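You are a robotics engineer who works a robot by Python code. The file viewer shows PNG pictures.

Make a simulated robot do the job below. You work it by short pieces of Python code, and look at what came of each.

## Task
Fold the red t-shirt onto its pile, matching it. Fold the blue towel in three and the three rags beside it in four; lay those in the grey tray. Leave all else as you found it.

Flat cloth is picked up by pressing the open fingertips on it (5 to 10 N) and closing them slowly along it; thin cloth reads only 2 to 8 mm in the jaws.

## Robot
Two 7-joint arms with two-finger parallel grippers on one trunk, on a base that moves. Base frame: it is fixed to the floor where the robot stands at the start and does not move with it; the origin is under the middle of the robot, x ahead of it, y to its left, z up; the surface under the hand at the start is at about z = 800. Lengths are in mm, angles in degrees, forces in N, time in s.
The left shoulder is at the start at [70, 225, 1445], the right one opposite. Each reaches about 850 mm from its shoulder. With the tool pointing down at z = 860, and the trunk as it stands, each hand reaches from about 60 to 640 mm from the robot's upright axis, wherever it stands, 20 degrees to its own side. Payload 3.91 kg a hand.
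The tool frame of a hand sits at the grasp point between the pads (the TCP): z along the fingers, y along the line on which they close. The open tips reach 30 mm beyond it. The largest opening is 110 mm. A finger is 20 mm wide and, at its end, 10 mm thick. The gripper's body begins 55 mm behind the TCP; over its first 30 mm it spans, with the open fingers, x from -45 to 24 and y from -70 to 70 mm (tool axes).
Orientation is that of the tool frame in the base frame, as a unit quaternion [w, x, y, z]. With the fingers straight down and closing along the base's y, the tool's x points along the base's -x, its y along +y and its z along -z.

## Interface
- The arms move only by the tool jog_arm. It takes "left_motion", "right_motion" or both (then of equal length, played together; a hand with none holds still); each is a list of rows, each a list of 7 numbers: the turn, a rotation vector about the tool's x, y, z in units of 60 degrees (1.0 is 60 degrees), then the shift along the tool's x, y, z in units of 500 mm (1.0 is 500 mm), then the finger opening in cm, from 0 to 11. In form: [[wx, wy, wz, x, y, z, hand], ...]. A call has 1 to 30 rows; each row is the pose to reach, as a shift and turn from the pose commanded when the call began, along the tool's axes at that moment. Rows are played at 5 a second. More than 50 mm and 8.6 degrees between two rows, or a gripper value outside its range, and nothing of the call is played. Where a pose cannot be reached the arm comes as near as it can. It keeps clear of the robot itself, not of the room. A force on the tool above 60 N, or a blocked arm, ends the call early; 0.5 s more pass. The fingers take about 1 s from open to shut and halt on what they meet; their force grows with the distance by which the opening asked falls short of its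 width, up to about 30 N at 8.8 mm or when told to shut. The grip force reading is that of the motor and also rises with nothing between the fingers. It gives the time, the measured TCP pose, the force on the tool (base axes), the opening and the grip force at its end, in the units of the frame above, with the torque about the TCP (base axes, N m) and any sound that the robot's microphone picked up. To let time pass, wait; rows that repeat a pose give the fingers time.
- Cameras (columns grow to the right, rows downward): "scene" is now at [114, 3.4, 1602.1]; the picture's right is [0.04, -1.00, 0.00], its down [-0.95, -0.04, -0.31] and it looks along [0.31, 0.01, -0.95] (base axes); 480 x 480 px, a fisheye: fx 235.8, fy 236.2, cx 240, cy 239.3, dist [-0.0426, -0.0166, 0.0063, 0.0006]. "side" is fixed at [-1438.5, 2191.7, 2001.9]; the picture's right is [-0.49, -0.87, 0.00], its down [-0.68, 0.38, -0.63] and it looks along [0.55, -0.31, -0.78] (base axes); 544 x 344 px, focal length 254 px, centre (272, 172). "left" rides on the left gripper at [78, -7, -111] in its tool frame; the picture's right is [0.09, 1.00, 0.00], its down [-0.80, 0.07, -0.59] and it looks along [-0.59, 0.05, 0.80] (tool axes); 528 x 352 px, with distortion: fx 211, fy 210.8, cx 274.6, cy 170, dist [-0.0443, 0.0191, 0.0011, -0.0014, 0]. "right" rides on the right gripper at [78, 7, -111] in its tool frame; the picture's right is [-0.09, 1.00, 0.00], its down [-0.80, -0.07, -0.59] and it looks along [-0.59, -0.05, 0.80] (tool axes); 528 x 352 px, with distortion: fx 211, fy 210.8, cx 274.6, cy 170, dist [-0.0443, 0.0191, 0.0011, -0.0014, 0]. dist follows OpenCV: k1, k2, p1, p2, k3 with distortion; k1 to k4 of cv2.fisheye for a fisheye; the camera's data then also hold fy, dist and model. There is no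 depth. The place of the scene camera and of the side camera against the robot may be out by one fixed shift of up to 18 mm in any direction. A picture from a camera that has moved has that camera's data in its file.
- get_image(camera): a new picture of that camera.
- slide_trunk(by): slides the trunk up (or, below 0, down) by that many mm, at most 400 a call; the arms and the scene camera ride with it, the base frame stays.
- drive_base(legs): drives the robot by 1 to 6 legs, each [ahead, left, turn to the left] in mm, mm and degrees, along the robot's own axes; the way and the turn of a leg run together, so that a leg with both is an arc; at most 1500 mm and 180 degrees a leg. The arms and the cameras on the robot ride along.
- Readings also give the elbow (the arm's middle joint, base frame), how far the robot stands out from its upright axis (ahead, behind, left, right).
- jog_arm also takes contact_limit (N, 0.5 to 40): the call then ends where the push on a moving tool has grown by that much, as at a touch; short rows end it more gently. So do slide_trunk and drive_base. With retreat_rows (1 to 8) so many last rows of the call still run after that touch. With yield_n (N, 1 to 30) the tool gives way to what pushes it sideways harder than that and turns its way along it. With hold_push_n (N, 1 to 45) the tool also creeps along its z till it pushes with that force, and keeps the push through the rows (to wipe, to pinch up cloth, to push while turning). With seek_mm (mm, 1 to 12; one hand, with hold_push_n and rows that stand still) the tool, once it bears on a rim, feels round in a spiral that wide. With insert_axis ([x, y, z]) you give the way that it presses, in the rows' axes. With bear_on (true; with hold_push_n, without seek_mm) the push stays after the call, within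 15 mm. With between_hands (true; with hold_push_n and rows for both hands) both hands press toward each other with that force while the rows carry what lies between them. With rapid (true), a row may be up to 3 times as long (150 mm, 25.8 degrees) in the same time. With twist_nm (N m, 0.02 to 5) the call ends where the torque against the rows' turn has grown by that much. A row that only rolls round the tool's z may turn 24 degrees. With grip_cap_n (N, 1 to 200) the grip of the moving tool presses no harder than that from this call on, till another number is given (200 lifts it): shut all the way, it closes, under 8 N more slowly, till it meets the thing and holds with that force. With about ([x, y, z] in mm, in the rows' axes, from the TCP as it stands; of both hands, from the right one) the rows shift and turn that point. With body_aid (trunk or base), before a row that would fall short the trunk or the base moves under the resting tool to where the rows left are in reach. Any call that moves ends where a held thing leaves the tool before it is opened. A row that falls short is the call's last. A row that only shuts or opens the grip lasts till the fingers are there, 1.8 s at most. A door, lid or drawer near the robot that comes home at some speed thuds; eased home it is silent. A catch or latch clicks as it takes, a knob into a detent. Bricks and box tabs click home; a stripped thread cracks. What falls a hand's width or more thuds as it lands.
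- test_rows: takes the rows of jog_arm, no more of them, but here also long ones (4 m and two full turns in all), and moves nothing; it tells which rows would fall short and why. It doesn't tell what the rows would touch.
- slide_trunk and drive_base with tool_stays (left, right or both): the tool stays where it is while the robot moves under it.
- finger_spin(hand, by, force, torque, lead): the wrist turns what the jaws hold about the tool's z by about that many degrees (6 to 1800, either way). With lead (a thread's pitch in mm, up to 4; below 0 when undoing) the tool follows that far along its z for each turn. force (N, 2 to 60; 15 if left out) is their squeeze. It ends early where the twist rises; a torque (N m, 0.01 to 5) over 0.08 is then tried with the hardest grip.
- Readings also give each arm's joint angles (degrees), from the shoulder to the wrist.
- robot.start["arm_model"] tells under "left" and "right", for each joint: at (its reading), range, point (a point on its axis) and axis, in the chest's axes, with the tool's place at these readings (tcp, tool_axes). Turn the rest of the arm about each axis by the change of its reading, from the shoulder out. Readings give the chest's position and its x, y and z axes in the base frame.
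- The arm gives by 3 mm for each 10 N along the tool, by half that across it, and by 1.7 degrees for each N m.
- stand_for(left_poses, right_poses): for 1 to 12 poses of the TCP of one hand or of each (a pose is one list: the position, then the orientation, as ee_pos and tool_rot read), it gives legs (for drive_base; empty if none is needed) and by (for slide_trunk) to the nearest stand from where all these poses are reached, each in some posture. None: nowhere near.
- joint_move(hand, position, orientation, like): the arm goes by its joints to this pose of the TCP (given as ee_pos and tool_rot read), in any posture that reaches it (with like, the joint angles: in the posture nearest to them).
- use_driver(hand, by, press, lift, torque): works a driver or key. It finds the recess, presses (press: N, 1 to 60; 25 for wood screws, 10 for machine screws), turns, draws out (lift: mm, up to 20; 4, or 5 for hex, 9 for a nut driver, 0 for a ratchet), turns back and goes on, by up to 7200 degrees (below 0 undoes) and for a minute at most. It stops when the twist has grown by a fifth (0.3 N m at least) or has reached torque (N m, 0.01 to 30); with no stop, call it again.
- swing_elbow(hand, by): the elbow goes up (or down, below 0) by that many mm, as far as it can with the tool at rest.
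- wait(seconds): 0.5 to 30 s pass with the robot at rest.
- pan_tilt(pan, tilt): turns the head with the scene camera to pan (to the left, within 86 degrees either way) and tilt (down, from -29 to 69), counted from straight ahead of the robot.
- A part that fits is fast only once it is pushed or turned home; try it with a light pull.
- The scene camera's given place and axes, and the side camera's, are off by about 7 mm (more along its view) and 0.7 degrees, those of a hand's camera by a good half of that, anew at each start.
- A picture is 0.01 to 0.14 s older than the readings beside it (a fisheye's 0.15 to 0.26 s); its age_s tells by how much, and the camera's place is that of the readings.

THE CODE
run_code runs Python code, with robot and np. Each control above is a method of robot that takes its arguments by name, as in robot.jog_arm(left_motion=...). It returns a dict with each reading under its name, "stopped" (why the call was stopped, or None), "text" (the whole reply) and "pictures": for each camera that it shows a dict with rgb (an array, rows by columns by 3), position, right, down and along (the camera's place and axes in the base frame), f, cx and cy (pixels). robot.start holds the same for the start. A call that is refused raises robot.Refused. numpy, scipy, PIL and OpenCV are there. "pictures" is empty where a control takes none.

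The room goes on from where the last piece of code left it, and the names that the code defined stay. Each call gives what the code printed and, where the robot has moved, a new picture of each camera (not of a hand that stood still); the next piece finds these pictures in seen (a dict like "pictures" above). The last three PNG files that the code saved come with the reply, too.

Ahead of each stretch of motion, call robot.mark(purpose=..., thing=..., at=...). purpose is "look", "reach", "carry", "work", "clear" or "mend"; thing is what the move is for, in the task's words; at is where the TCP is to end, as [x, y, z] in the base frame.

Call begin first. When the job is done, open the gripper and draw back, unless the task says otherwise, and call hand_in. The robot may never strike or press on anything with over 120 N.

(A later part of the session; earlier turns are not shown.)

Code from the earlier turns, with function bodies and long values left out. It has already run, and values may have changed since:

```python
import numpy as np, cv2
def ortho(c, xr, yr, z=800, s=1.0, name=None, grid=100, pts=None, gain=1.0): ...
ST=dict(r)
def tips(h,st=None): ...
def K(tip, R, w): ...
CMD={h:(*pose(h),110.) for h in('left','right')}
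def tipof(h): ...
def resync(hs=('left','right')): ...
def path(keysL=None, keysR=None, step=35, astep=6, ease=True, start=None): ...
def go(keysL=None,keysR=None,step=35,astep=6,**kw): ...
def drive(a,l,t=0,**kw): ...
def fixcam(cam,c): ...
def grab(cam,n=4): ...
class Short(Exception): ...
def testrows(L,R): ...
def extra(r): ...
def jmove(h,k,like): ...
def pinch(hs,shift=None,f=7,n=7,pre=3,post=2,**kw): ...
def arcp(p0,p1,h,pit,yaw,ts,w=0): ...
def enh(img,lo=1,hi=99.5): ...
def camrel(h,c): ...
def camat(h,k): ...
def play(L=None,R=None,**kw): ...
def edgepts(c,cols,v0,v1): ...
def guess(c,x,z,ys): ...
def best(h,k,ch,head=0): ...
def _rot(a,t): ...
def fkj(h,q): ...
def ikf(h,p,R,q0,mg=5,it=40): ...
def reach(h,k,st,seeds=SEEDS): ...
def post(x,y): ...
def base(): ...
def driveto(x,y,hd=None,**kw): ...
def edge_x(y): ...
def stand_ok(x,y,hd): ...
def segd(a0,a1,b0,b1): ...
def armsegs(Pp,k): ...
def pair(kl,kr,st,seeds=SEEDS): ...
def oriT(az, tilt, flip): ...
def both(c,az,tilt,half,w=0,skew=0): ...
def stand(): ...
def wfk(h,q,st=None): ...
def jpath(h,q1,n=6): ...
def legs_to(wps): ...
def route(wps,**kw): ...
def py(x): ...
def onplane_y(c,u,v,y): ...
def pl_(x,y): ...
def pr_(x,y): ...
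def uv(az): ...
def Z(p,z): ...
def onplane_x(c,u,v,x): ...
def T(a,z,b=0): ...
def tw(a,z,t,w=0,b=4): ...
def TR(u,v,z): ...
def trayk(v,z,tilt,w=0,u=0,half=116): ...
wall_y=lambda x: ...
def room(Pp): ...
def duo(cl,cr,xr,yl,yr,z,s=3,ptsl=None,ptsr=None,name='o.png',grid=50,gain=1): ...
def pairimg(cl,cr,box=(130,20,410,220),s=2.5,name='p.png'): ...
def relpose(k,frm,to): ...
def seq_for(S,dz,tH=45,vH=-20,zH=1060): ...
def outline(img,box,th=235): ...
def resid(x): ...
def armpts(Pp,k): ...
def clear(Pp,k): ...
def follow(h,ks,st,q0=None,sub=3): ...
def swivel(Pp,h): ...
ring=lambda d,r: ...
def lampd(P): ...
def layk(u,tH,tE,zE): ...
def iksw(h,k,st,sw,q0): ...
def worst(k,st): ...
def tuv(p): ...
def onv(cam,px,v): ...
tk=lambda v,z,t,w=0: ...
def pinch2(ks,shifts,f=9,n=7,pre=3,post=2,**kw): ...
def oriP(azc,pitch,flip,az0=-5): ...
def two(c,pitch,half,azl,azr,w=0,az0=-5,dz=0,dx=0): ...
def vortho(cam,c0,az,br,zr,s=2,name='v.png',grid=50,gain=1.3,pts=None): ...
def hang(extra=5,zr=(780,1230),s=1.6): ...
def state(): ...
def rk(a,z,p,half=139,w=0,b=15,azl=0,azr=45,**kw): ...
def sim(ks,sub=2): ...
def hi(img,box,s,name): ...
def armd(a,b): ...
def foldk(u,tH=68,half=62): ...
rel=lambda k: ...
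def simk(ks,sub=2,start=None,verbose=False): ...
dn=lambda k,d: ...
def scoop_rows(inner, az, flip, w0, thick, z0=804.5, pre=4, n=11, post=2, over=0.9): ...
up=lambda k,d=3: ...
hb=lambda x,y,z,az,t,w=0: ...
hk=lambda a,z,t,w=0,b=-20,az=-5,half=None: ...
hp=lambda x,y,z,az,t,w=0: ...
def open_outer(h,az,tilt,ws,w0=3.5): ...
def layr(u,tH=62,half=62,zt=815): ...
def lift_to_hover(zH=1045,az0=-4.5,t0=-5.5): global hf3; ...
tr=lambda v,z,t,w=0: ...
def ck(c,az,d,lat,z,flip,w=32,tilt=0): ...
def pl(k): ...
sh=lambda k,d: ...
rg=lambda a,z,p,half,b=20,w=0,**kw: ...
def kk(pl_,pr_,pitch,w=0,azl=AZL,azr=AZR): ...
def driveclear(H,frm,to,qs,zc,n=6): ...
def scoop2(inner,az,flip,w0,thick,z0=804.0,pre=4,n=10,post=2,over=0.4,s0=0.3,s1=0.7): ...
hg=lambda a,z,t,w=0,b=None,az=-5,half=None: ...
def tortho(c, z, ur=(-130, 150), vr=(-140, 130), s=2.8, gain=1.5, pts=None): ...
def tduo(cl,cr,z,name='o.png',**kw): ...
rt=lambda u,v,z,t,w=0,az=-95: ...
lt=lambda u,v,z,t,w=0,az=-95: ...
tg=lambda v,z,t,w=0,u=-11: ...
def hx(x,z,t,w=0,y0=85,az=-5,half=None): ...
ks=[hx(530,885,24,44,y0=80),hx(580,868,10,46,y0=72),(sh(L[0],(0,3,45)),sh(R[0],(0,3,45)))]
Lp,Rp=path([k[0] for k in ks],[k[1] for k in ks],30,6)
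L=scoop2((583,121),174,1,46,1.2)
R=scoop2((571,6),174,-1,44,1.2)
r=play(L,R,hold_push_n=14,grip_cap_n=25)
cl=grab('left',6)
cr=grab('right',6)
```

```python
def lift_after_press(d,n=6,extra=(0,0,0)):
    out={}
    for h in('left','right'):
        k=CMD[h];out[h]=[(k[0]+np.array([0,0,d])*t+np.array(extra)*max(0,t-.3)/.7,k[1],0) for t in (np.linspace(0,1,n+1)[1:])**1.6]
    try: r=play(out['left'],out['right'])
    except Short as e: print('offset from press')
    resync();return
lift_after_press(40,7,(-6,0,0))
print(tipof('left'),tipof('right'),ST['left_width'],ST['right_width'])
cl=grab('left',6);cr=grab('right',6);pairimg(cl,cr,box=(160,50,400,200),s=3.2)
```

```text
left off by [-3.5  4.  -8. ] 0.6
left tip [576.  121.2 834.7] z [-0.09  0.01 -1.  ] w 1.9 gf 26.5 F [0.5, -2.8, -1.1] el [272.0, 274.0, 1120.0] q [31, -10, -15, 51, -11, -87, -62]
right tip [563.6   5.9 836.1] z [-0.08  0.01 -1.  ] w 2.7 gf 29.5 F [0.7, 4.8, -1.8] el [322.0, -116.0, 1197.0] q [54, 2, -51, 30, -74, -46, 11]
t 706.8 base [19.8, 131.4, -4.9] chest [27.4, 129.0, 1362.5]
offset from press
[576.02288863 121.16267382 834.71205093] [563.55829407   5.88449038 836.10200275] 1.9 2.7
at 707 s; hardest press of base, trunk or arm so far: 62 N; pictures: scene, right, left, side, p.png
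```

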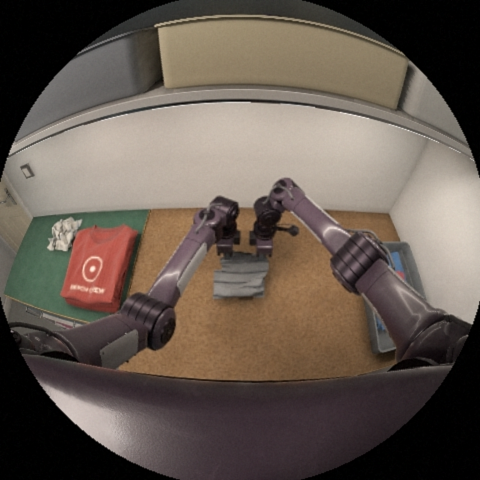

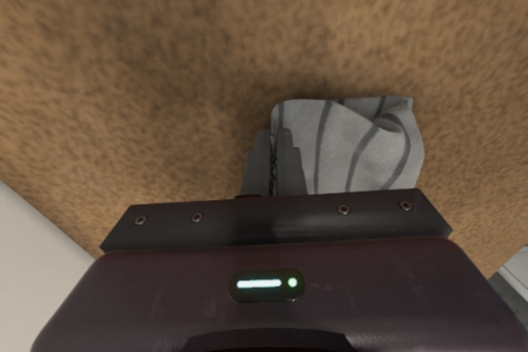

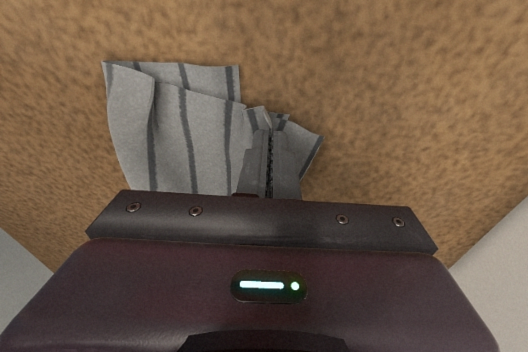

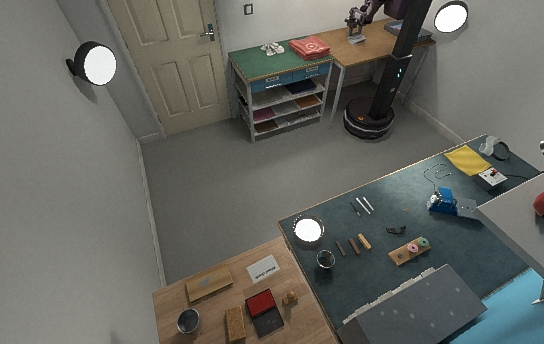

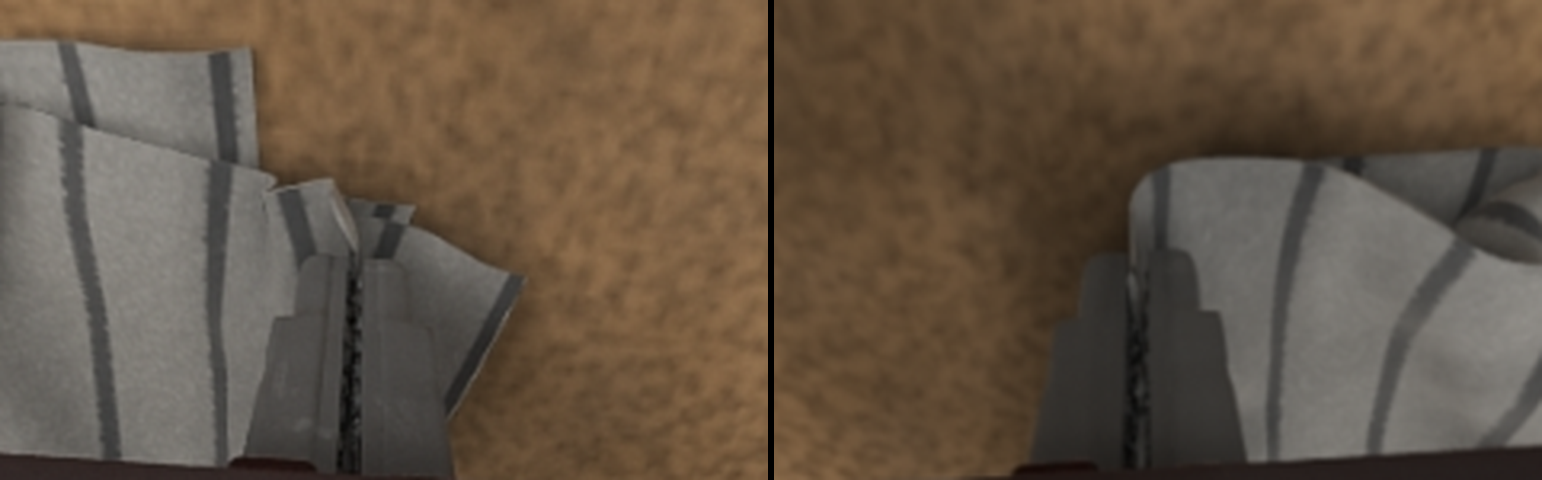

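```python
kl=K((584,122,806),oriT(174,3,1),0);kr=K((571,6,809),oriT(174,4,-1),0)
r=go([kl],[kr],step=12);print(r['stopped'])
f_,_=uv(174)
L=[K(np.array([584,122,806.])-f_*w/2+[0,0,z],oriT(174,3,1),w) for w,z in [(10,0),(20,1),(30,3),(40,7),(46,13),(48,18)]]
r=play(L,None);print(tipof('left'),ST['left_width'],ST['right_width'])
cl=grab('left',8)
ortho(cl,(520,660),(50,190),z=802,s=5,gain=1.3,grid=20,pts=tips('left'),name='a.png');hi(cl['rgb'],(190,70,350,200),5,'b.png')
```

```text
None
[608.65523679 120.11357991 822.64588279] 48.9 2.7
at 710 s; hardest press of base, trunk or arm so far: 62 N; pictures: scene, right, left, side, a.png, b.png
```

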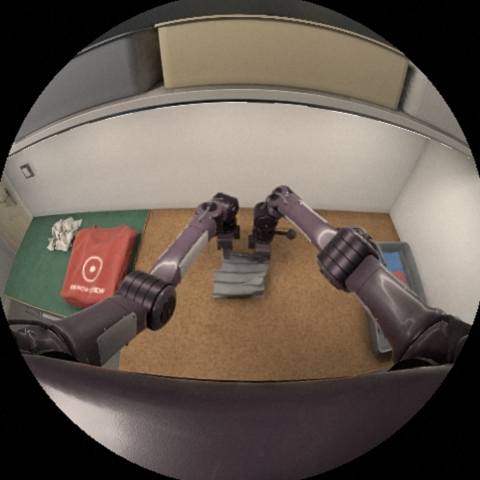

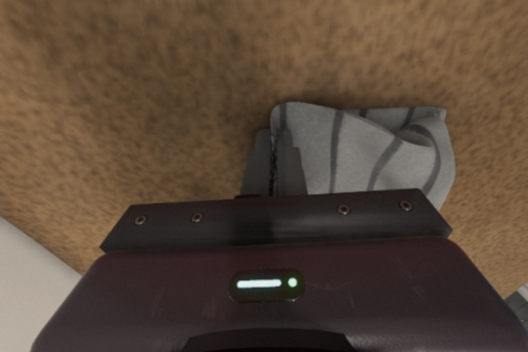

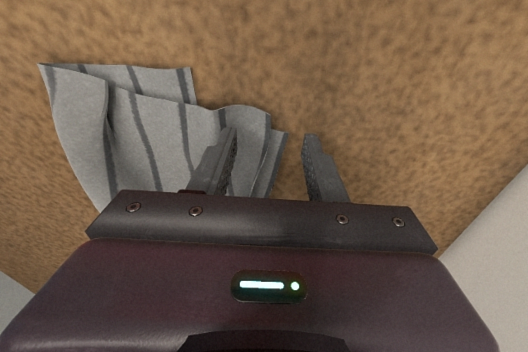

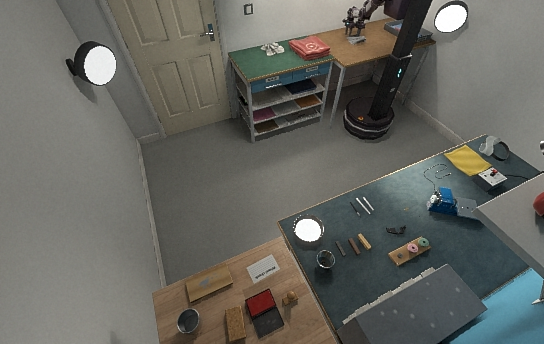

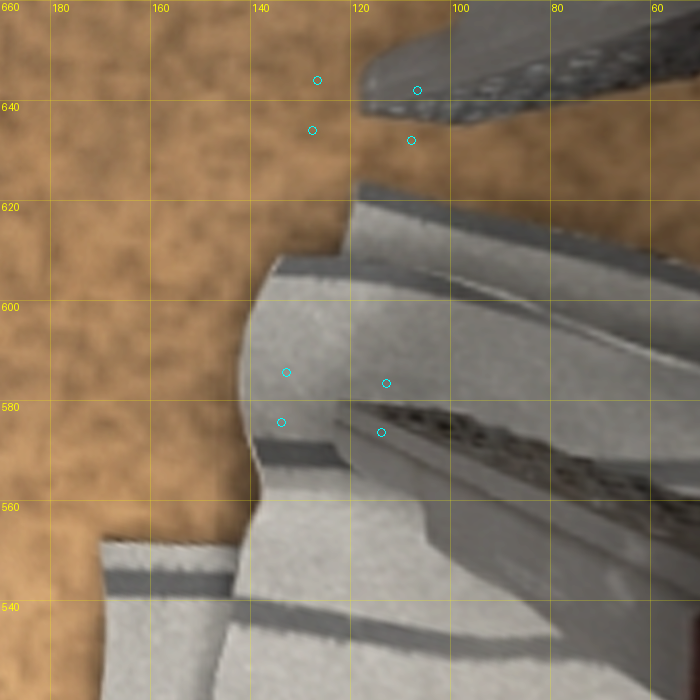

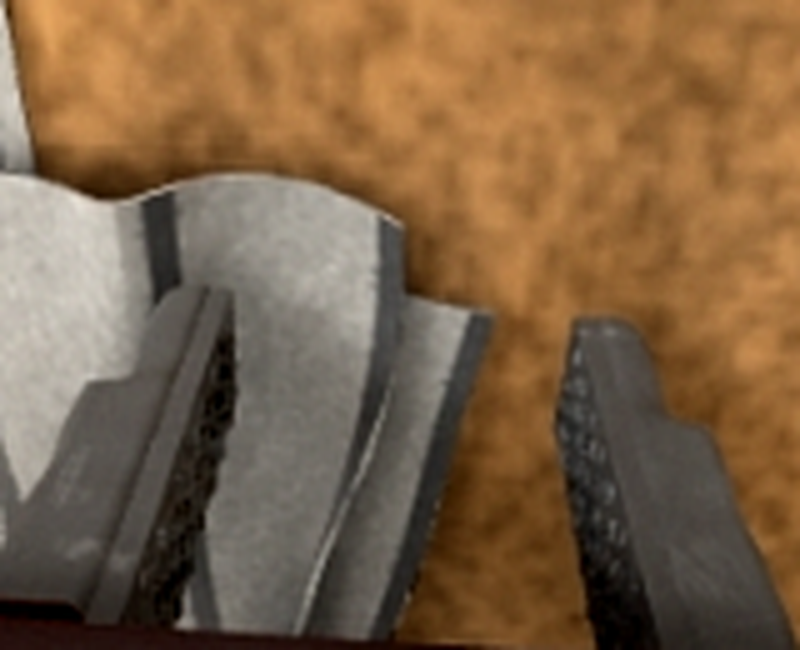

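```python
kr=K((571,5,811),_rot((1,0,0),np.radians(11))@oriT(174,4,-1),0)
L=scoop2((580,113),170,1,46,1.5,over=0.7,s0=0.25,s1=0.6)
ks=[(up(L[0],16),kr),(up(L[0],2.5),kr)];simk(ks+[(L[-1],kr)])
r=go([k[0] for k in ks],[k[1] for k in ks],step=10,astep=4);print(r['stopped'],np.array(tips('left')).round(1),ST['left_ft_force'],ST['right_ft_force'])
cl=grab('left',8);hi(cl['rgb'],(190,70,350,200),5,'b.png')
```

```text
every row is in reach
left err 0.3 clear [607. 700. 270.] q4 32 end [ 36. -11. -17.  36. -12. -79. -63.] [ 297.  266. 1139.]
right err 0.2 clear [267. 454. 217.] q4 22 end [ 50.   2. -35.  24. -65. -46. -10.] [ 314. -122. 1182.]
arms 118
None [[577.9 102.5 806.7]
 [568.  104.2 807. ]
 [623.1  94.8 805.3]
 [633.   93.2 804.9]
 [581.2 122.3 806.8]
 [571.4 123.9 807.1]
 [626.5 114.6 805.3]
 [636.3 112.9 805. ]] [-0.8, -0.8, -0.8] [1.1, 1.2, -0.5]
at 712 s; hardest press of base, trunk or arm so far: 62 N; pictures: scene, right, left, side, b.png
```

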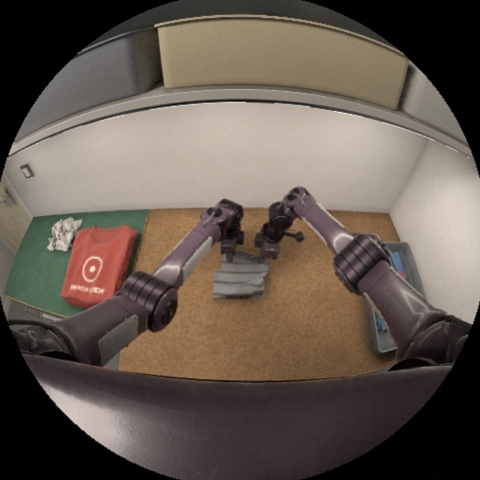

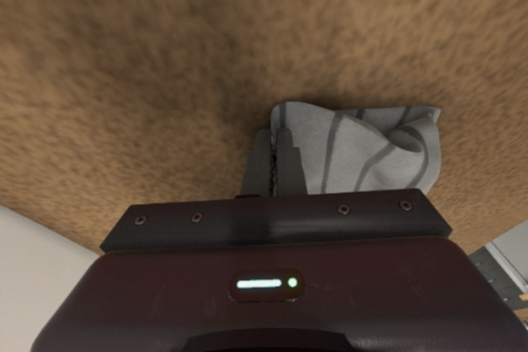

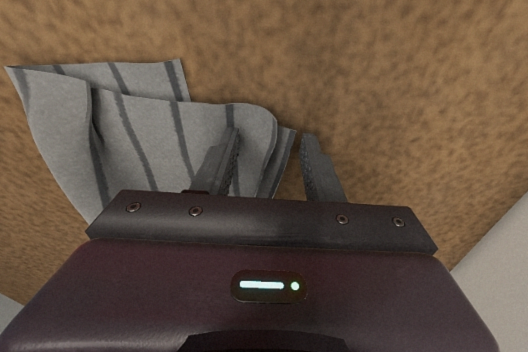

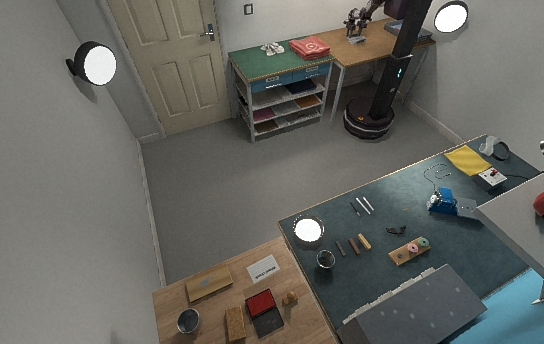

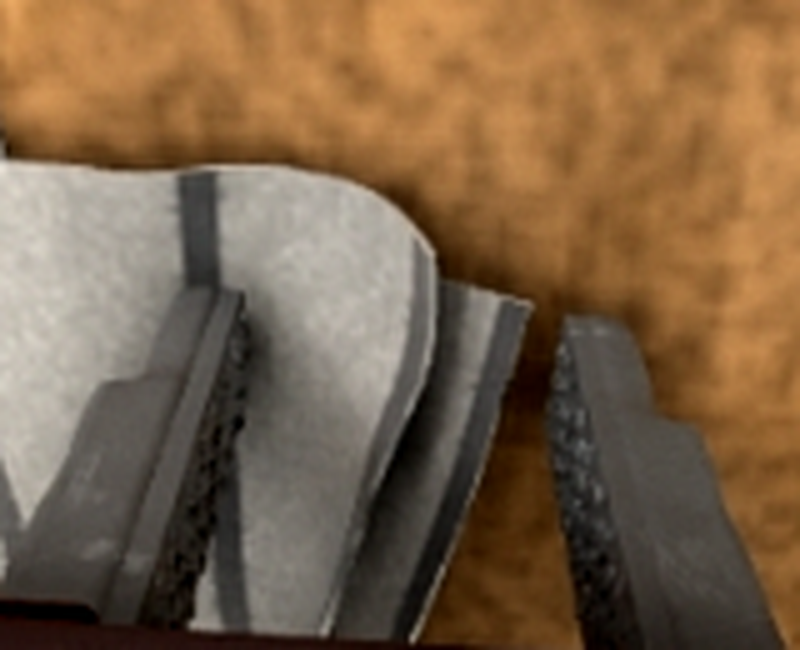

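```python
r=play(L,None,hold_push_n=14,grip_cap_n=25);print(r['stopped'],tipof('left'),ST['left_width'],ST['right_width'],ST['left_ft_force'])
cl=grab('left',8);hi(cl['rgb'],(190,70,350,200),5,'b.png')
```

```text
None [585.04972261 110.33857918 802.38936336] 3.2 2.7 [5.7, -0.1, 14.2]
at 715 s; hardest press of base, trunk or arm so far: 62 N; pictures: scene, left, side, b.png
```

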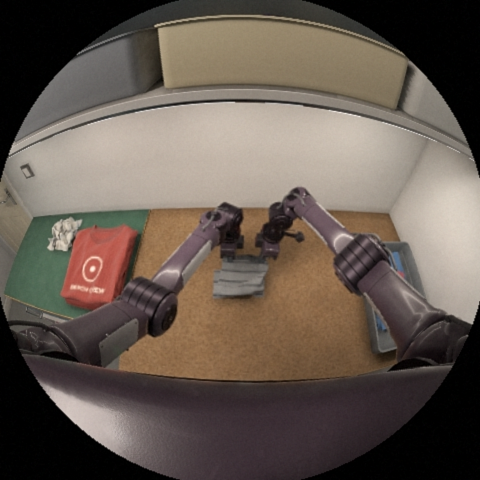

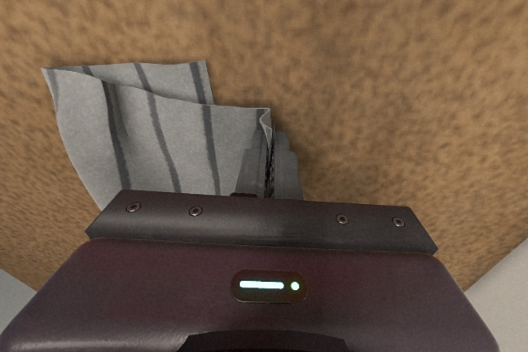

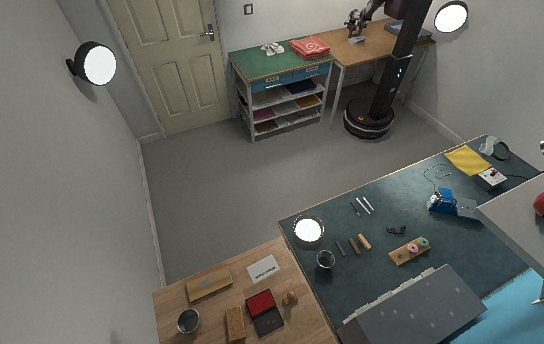

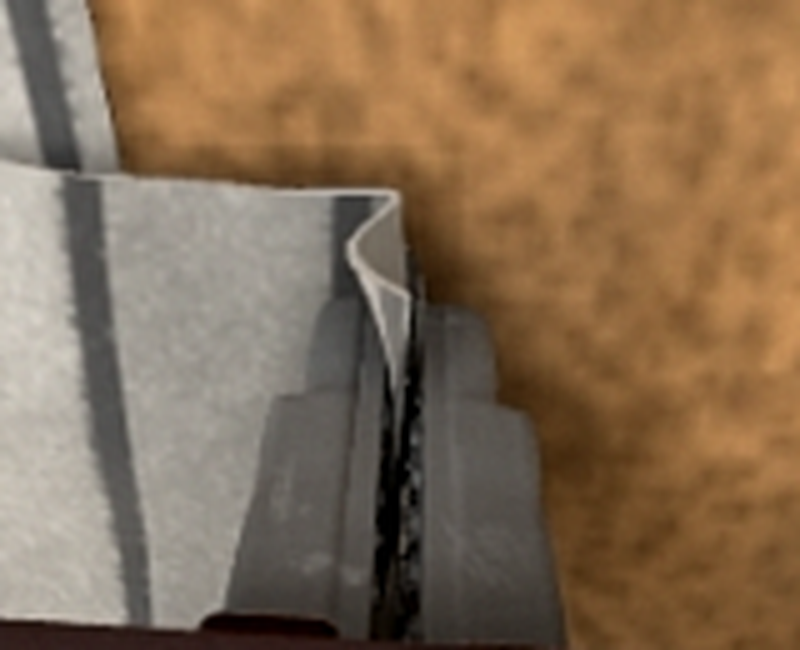

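```python
def hy(x,y,z,t,az=0,w=0,half=53,ll=3,lr=8):
    f,n=uv(az);c=np.array([x,y,z],float);ax=tuple(f)
    return K(c+n*half,_rot(ax,np.radians(-ll))@oriT(az,t,-1),w),K(c-n*half,_rot(ax,np.radians(lr))@oriT(az,t,1),w)
ks=[hy(574,59,835,0,-6,ll=0,lr=10),hy(555,62,880,10,-5),hy(505,68,945,24,-3),hy(440,74,965,32,-1),hy(385,78,945,36,0),hy(345,80,908,38,1)]
ks2=[hy(400,79,892,32,1),hy(455,78,866,24,2),hy(492,77,842,18,2)]
Lp,Rp=path([k[0] for k in ks+ks2],[k[1] for k in ks+ks2],30,6);print(len(Lp),testrows(Lp[:30],Rp[:30])[:400]);simk(ks+ks2,verbose=True)
```

```text
20 every row is in reach
every row is in reach
left err 0.5 clear [470. 699. 227.] q4 32 end [  9.  14. -40.  92. -21. -75. -21.] [ 181.  400. 1075.]
     [ 38. -12. -17.  33. -12. -77. -63.] [ 303.  263. 1146.] [607. 699. 279.]
     [ 29.  -9. -19.  53. -12. -84. -58.] [ 267.  278. 1115.] [609. 701. 294.]
     [ 16.  -4. -22.  79. -12. -85. -55.] [ 211.  308. 1082.] [609. 708. 262.]
     [  8.  11. -37. 106.  -5. -85. -43.] [ 173.  389. 1072.] [557. 708. 227.]
     [ 17.  31. -63. 121.   4. -86. -22.] [ 211.  478. 1111.] [512. 705. 266.]
     [ 40.  37. -97. 124.   8. -88.   4.] [ 286.  496. 1169.] [485. 702. 288.]
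     [  53.   29. -119.  121.    9.  -90.   23.] [ 332.  459. 1192.] [470. 699. 237.]
     [ 30.  36. -88. 115.   4. -80.   1.] [ 254.  494. 1143.] [494. 704. 329.]
     [ 11.  24. -54. 104. -12. -76. -14.] [ 185.  450. 1090.] [528. 709. 321.]
     [  9.  14. -40.  92. -21. -75. -21.] [ 181.  400. 1075.] [560. 713. 317.]
right err 0.4 clear [ 36. 224. 196.] q4 22 end [ 39.  32. -69.  89. -50. -43.  20.] [ 231. -259. 1161.]
     [ 51.   2. -38.  22. -65. -43.  -9.] [ 316. -121. 1187.] [269. 456. 218.]
     [ 45.   9. -40.  44. -70. -46.   4.] [ 291. -153. 1162.] [244. 421. 244.]
     [ 36.  17. -40.  72. -73. -53.  17.] [ 250. -191. 1137.] [188. 379. 232.]
     [ 25.  27. -40. 104. -72. -61.  27.] [ 193. -236. 1122.] [115. 330. 196.]
     [ 18.  40. -48. 123. -53. -67.  22.] [ 144. -288. 1138.] [ 47. 274. 239.]
     [ 35.  53. -89. 130.   0. -67.   0.] [ 165. -339. 1203.] [ 56. 224. 304.]
     [  52.   45. -127.  126.   43.  -65.  -17.] [ 224. -316. 1215.] [115. 253. 252.]
     [ 37.  49. -89. 120. -13. -60.  11.] [ 182. -325. 1194.] [ 71. 239. 297.]
     [ 35.  40. -72. 104. -42. -50.  21.] [ 202. -291. 1168.] [ 97. 276. 280.]
     [ 39.  32. -69.  89. -50. -43.  20.] [ 231. -259. 1161.] [136. 310. 270.]
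arms 119
at 715 s; hardest press of base, trunk or arm so far: 62 N; pictures: scene, side
```

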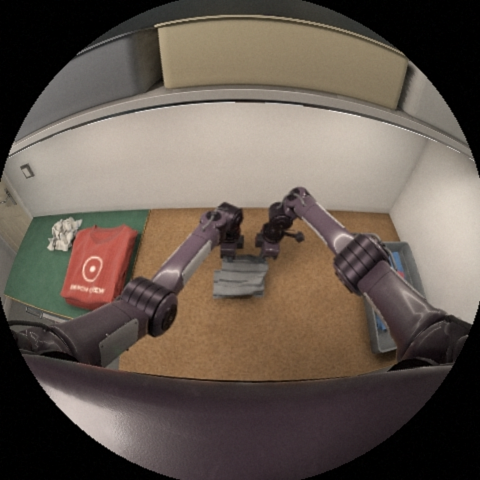

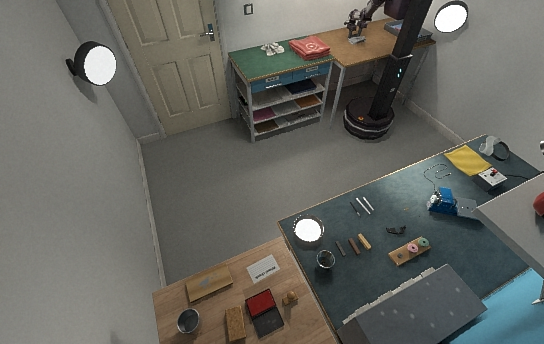

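```python
A=dict(ll=10,lr=0)
ks=[hy(574,59,835,0,-6,ll=2,lr=8),hy(555,62,880,10,-5,ll=6,lr=4),hy(505,68,945,24,-3,**A),hy(440,74,965,32,-1,**A),hy(385,78,945,36,0,**A),hy(345,80,908,38,1,**A)]
ks2=[hy(400,79,892,32,1,**A),hy(455,78,866,24,2,ll=7,lr=3),hy(492,77,842,18,2,ll=5,lr=5)]
Lp,Rp=path([k[0] for k in ks+ks2],[k[1] for k in ks+ks2],30,6);print(len(Lp),testrows(Lp[:30],Rp[:30])[:400]);simk(ks+ks2)
```

```text
20 every row is in reach
every row is in reach
left err 0.4 clear [485. 699. 203.] q4 32 end [ 10.  15. -39.  92. -27. -73. -15.] [ 182.  406. 1077.]
right err 0.4 clear [ 68. 256. 178.] q4 22 end [ 53.  31. -88.  89. -50. -38.  34.] [ 274. -258. 1203.]
arms 118
at 715 s; hardest press of base, trunk or arm so far: 62 N; pictures: scene, side
```

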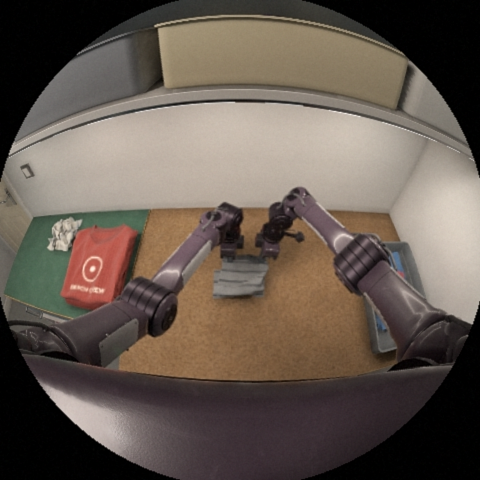

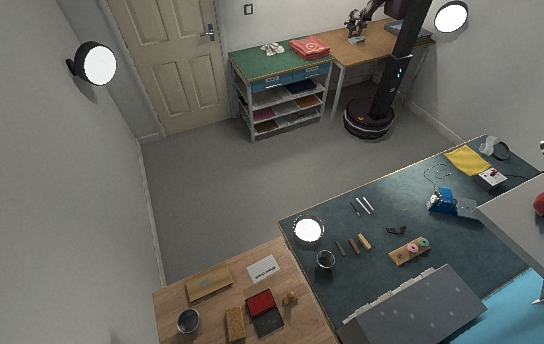

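```python
def gosafe(ks,**kw):
    try: r=go([k[0] for k in ks],[k[1] for k in ks],**kw);print('stopped',r['stopped'])
    except Short as e:
        print('short:',e)
        if 'not played' in str(e): raise
        resync()
CMD['left']=sh(CMD['left'],(-5,1,-7))
gosafe(ks,step=24,astep=5);print(tipof('left'),tipof('right'),ST['left_width'],ST['right_width']);state()
cs=grab('scene',6);cl=grab('left',6);cr=grab('right',6)
duo(cl,cr,(330,620),(-30,210),(-30,210),z=802,s=2.8,gain=1.3,ptsl=[tipof('left')],ptsr=[tipof('right')])
```

```text
stopped None
[345.37984097 133.8198379  908.95349868] [345.3861909   26.58458683 909.31903634] 3.0 2.7
left clear [485. 710. 208.]
right clear [208. 306. 177.]
at 720 s; hardest press of base, trunk or arm so far: 62 N; pictures: scene, right, left, side, o.png
```

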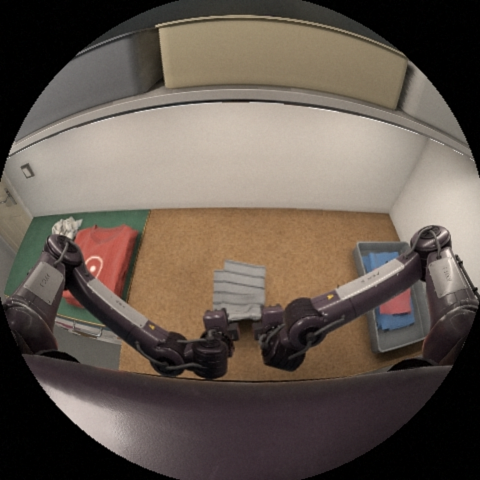

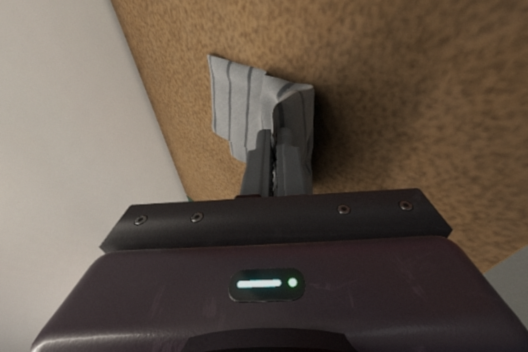

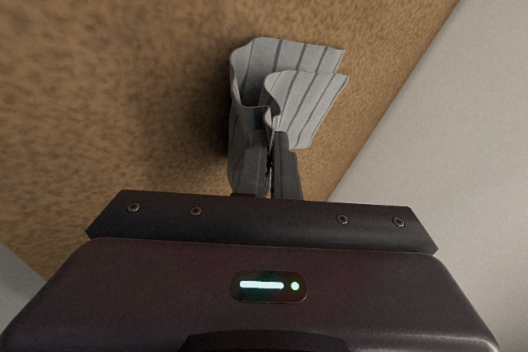

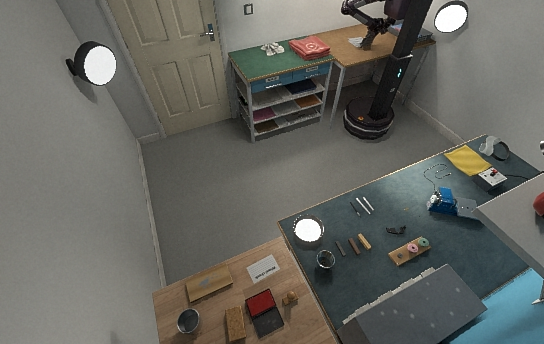

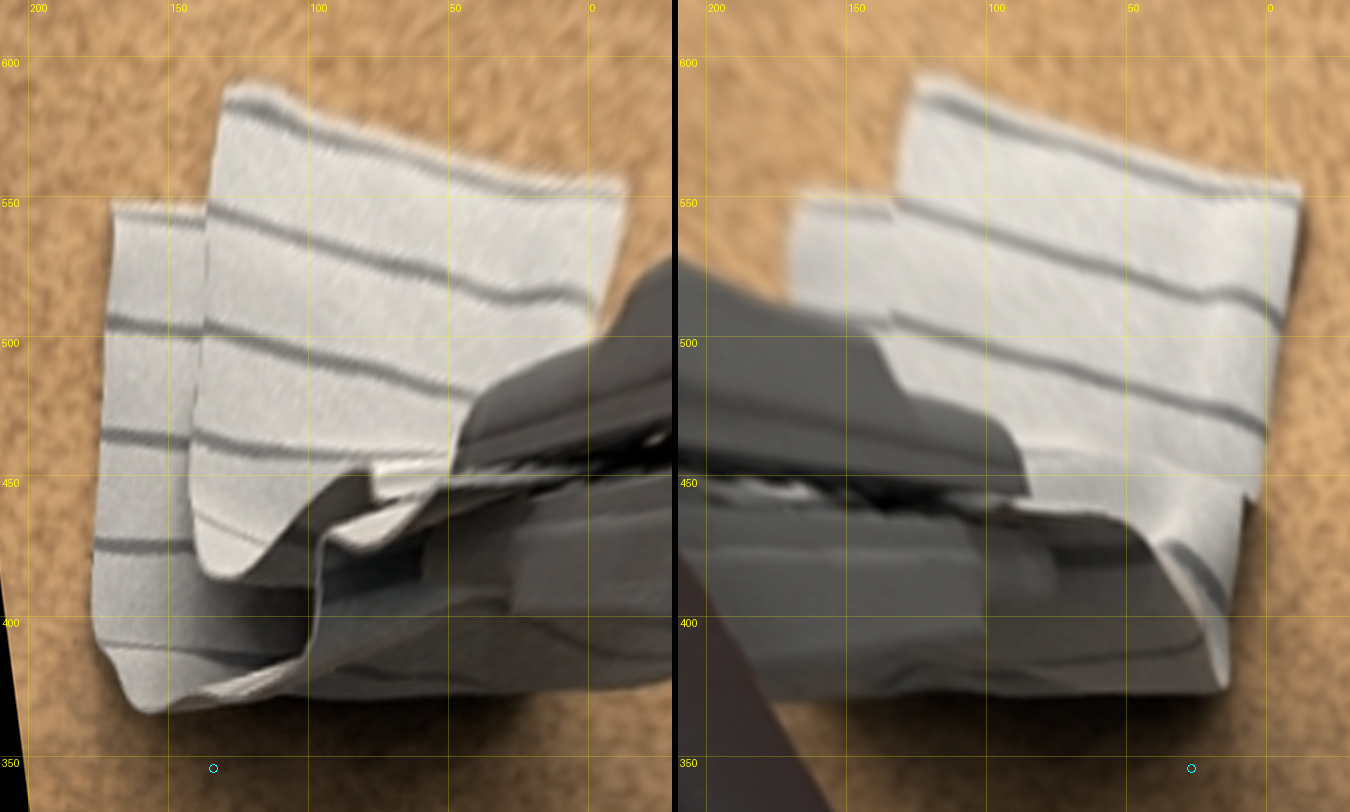

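```python
b0=tuple(base());print(ST['right_elbow']);driveclear([CMD['left'],CMD['right']],b0,(b0[0]-80,b0[1]+4,-5),[ST['left_joint angles'],ST['right_joint angles']],ST['chest position'][2],n=2)
r=drive(-80,-2,0);print(base(),tipof('left'),tipof('right'),ST['left_width'],ST['right_width']);state()
cs=grab('scene',6);cl=grab('left',6);cr=grab('right',6)
ortho(cs,(260,580),(-60,240),z=803,s=2.6,name='a.png',grid=50,gain=1.3)
duo(cl,cr,(260,560),(-30,210),(-30,210),z=802,s=2.8,gain=1.3,ptsl=[tipof('left')],ptsr=[tipof('right')])
```

```text
[294.0, -268.0, 1250.0]
[ 26. 130.  -5.] [array([487., 711., 212.]), array([212., 309., 174.])]
[-54. 134.  -5.] [array([466., 708., 273.]), array([158., 306., 239.])]
(-58.1, 134.3, np.float64(-5.071491250718677)) [262.10210917 138.00573131 908.65074689] [262.59309763  30.83165443 909.50104863] 3.0 2.7
left clear [464. 707. 268.]
right clear [153. 304. 244.]
at 722 s; hardest press of base, trunk or arm so far: 62 N; pictures: scene, right, left, side, a.png, o.png
```

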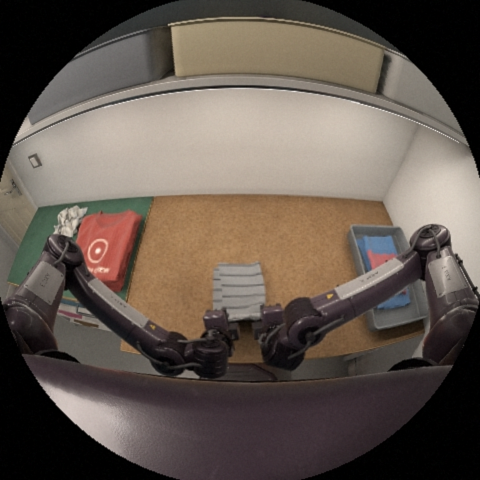

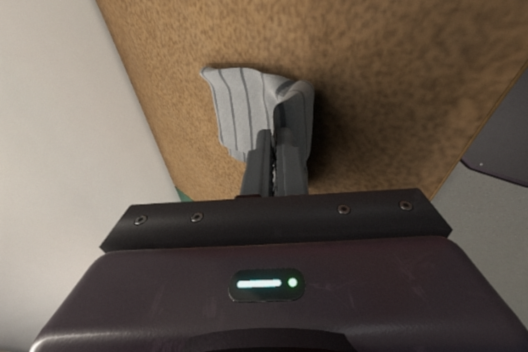

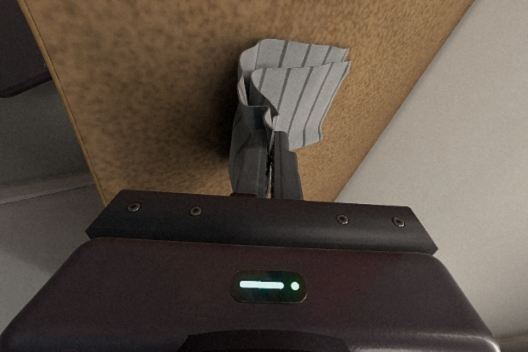

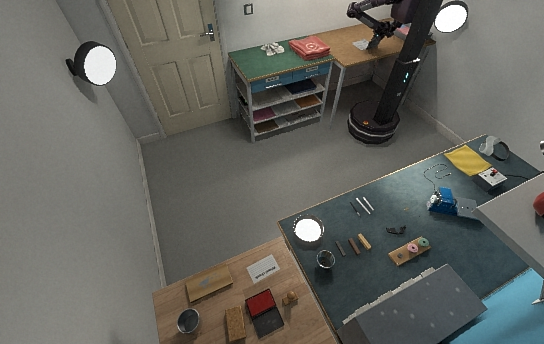

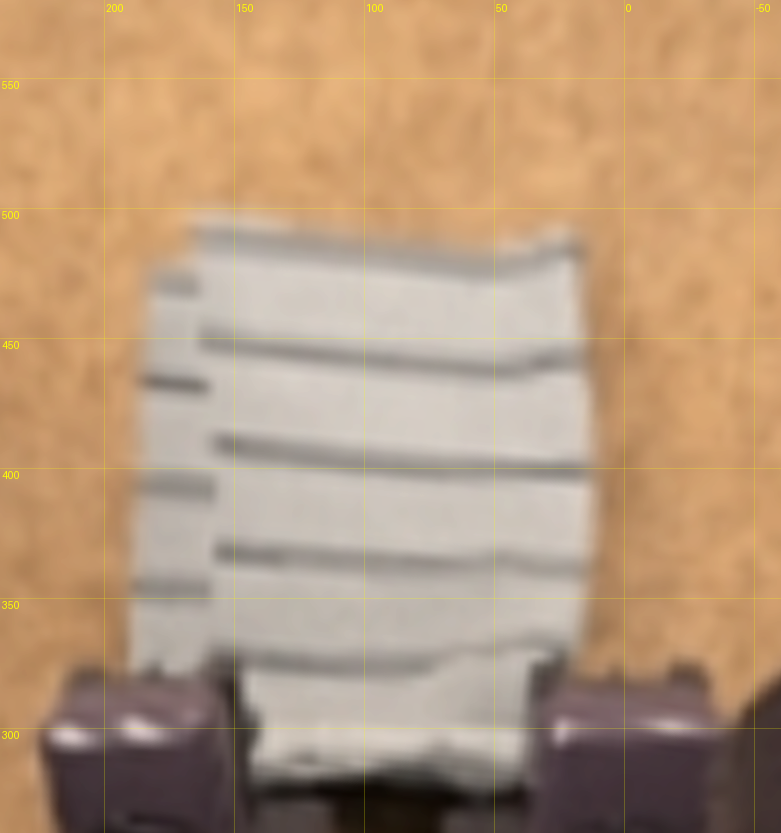

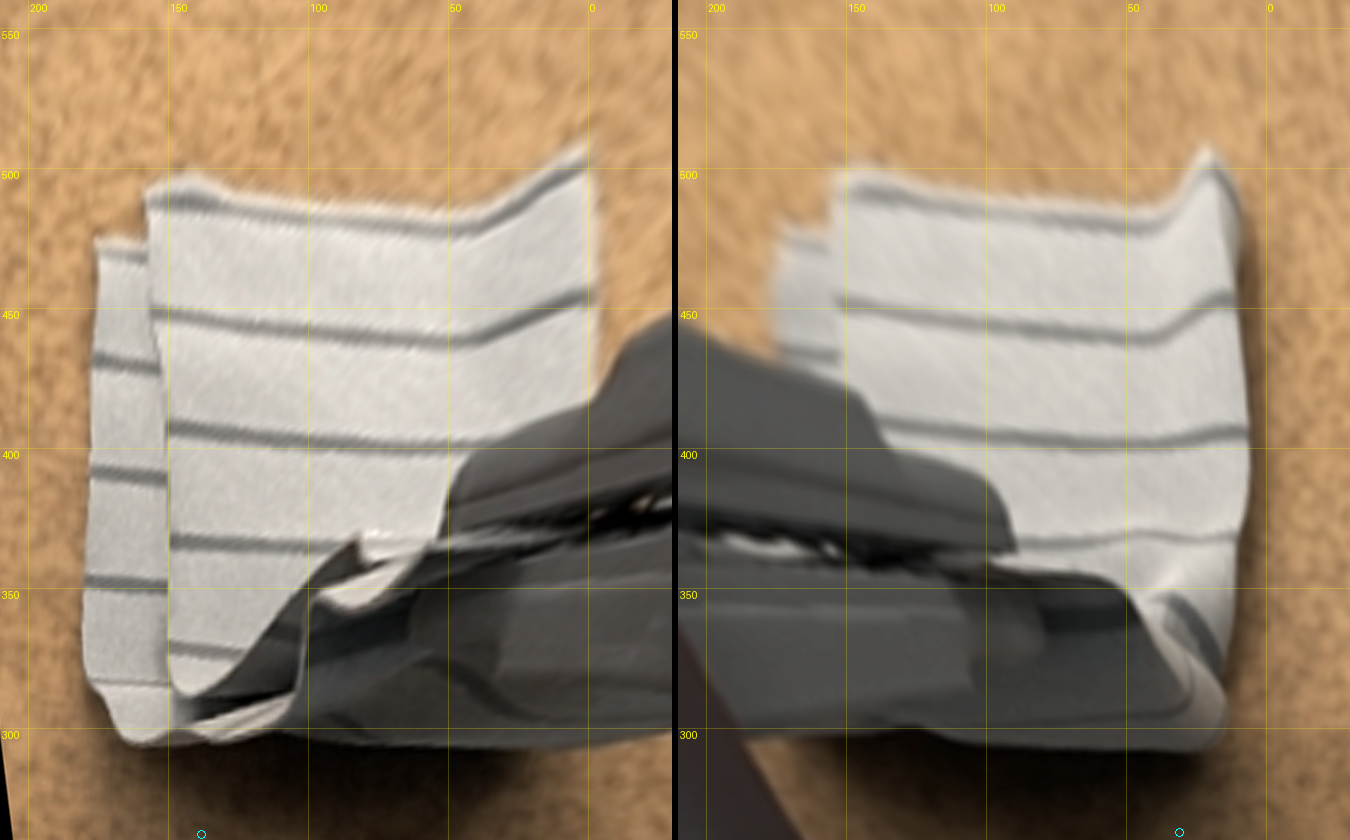

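```python
ks2=[hy(320,84,895,32,0,**A),hy(378,84,870,24,-1,ll=7,lr=3),hy(422,84,845,18,-2,ll=5,lr=5)]
ks3=[hy(446,84,815,14,-2,ll=4,lr=4)]
Lp,Rp=path([k[0] for k in ks2+ks3],[k[1] for k in ks2+ks3],20,5);print(len(Lp),testrows(Lp[:30],Rp[:30])[:400]);simk(ks2+ks3,verbose=True)
```

```text
14 every row is in reach
every row is in reach
left err 0.3 clear [466. 708. 272.] q4 76 end [ 18.  10. -35.  76. -36. -68. -16.] [ 139.  384. 1086.]
     [  59.   28. -132.  122.   33.  -83.   14.] [ 266.  460. 1214.] [466. 708. 272.]
     [ 26.  40. -84. 117.   8. -71.  -3.] [ 151.  519. 1146.] [487. 715. 401.]
     [ 10.  25. -48. 104. -24. -70.  -8.] [  98.  462. 1092.] [515. 718. 354.]
     [ 13.  15. -37.  89. -35. -70. -13.] [ 115.  408. 1081.] [542. 720. 336.]
     [ 18.  10. -35.  76. -36. -68. -16.] [ 139.  384. 1086.] [560. 721. 347.]
right err 0.1 clear [136. 295. 240.] q4 73 end [  63.   21. -102.   73.  -48.  -25.   44.] [ 235. -206. 1231.]
     [  67.   32. -123.  125.  -39.  -78.   61.] [ 212. -263. 1251.] [153. 304. 245.]
     [  63.   35. -109.  116.  -47.  -64.   57.] [ 201. -271. 1241.] [136. 296. 258.]
     [  65.   32. -105.  102.  -47.  -45.   53.] [ 212. -260. 1247.] [152. 307. 247.]
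     [  65.   27. -102.   88.  -48.  -32.   48.] [ 224. -238. 1242.] [170. 330. 241.]
     [  63.   21. -102.   73.  -48.  -25.   44.] [ 235. -206. 1231.] [193. 363. 240.]
arms 118
at 722 s; hardest press of base, trunk or arm so far: 62 N; pictures: scene, side
```

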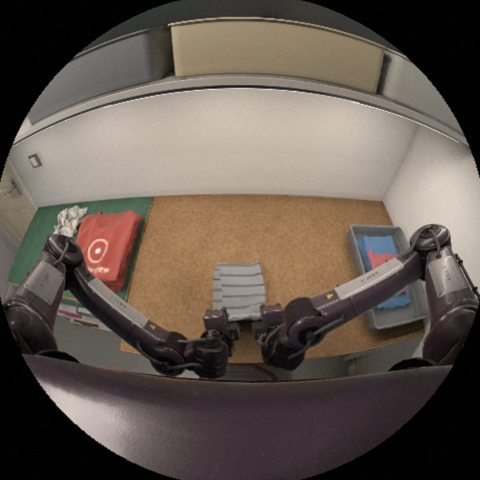

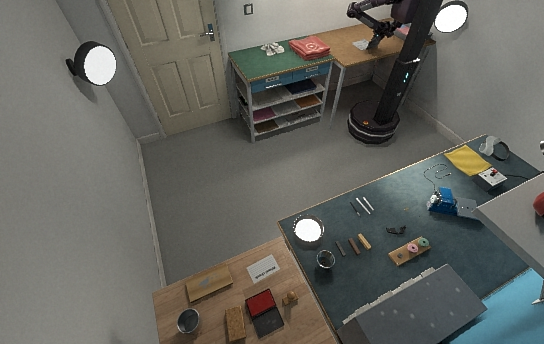

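```python
robot.mark(purpose='work',thing='grey rag',at=[446,137,843])
gosafe(ks2,step=20,astep=5);print(tipof('left'),tipof('right'),ST['left_width'],ST['right_width'])
cs=grab('scene',6);cl=grab('left',6);cr=grab('right',6)
duo(cl,cr,(280,530),(50,220),(-30,140),z=803,s=3.6,gain=1.3,ptsl=[tipof('left')],ptsr=[tipof('right')])
```

```text
stopped None
[424.28395834 137.12085748 844.47586807] [421.04782717  31.58810388 845.19374916] 3.0 2.7
at 725 s; hardest press of base, trunk or arm so far: 62 N; pictures: scene, right, left, side, o.png
```

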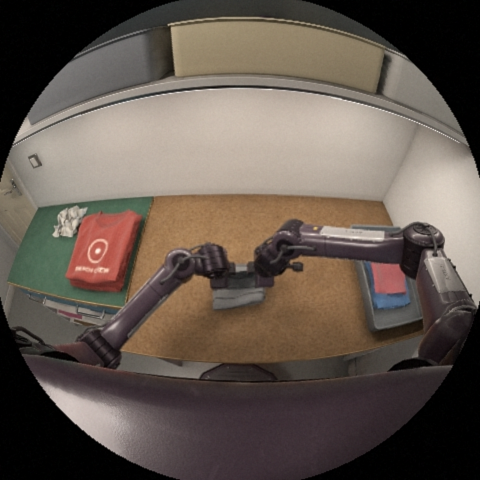

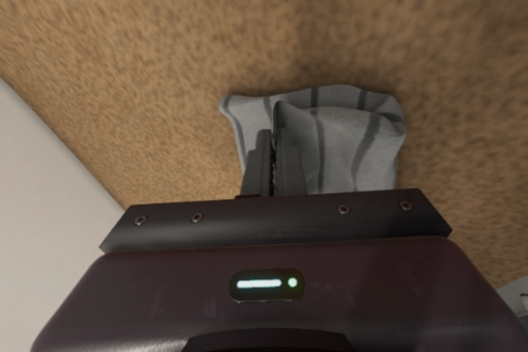

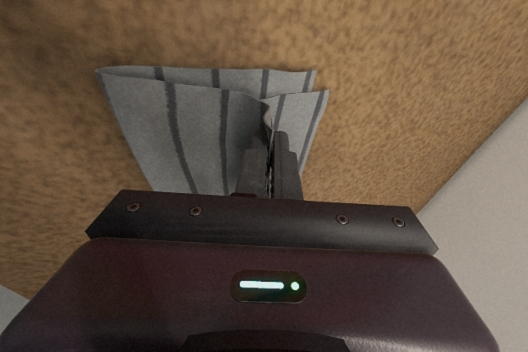

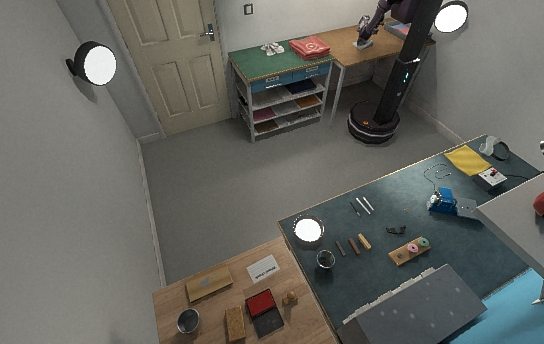

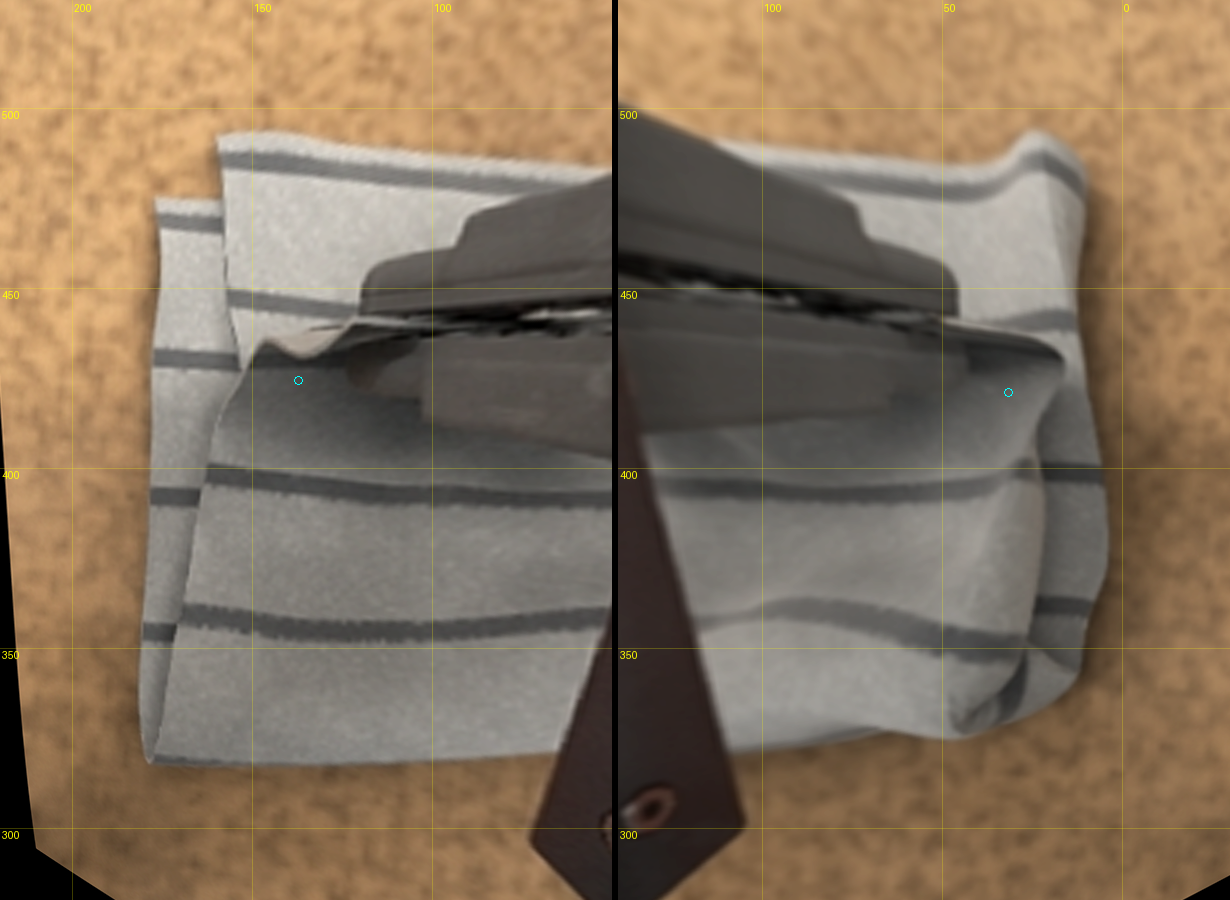

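```python
k3=hy(444,82,814,14,0,ll=4,lr=4)
gosafe([k3],step=12,astep=4)
robot.mark(purpose='clear',thing='grey rag',at=[470,140,875])
def open_far(h,ws,w0=3):
    p,R,_w=CMD[h];cd=R[:,1]*np.sign(R[:,1]@np.array([1,0,0]));return [(p+cd*(w-w0)/2,R,w) for w in ws]
ws=[8,15,23,32,41,50,54];L=open_far('left',ws);R=open_far('right',ws)
for d in [(1,1,5),(1,2,14),(0,3,26)]:
    L.append(sh(L[6],d));R.append(sh(R[6],(d[0],-d[1],d[2])))
r=play(L,R);print(r['stopped'],tipof('left'),tipof('right'))
cs=grab('scene',6);cl=grab('left',6);cr=grab('right',6)
duo(cl,cr,(280,530),(50,220),(-30,140),z=805,s=3.6,gain=1.3,ptsl=[tipof('left')],ptsr=[tipof('right')])
```

```text
stopped None
None [469.56599785 137.94708674 846.04809061] [469.48146401  25.49566451 845.90946333]
at 729 s; hardest press of base, trunk or arm so far: 62 N; pictures: scene, right, left, side, o.png
```

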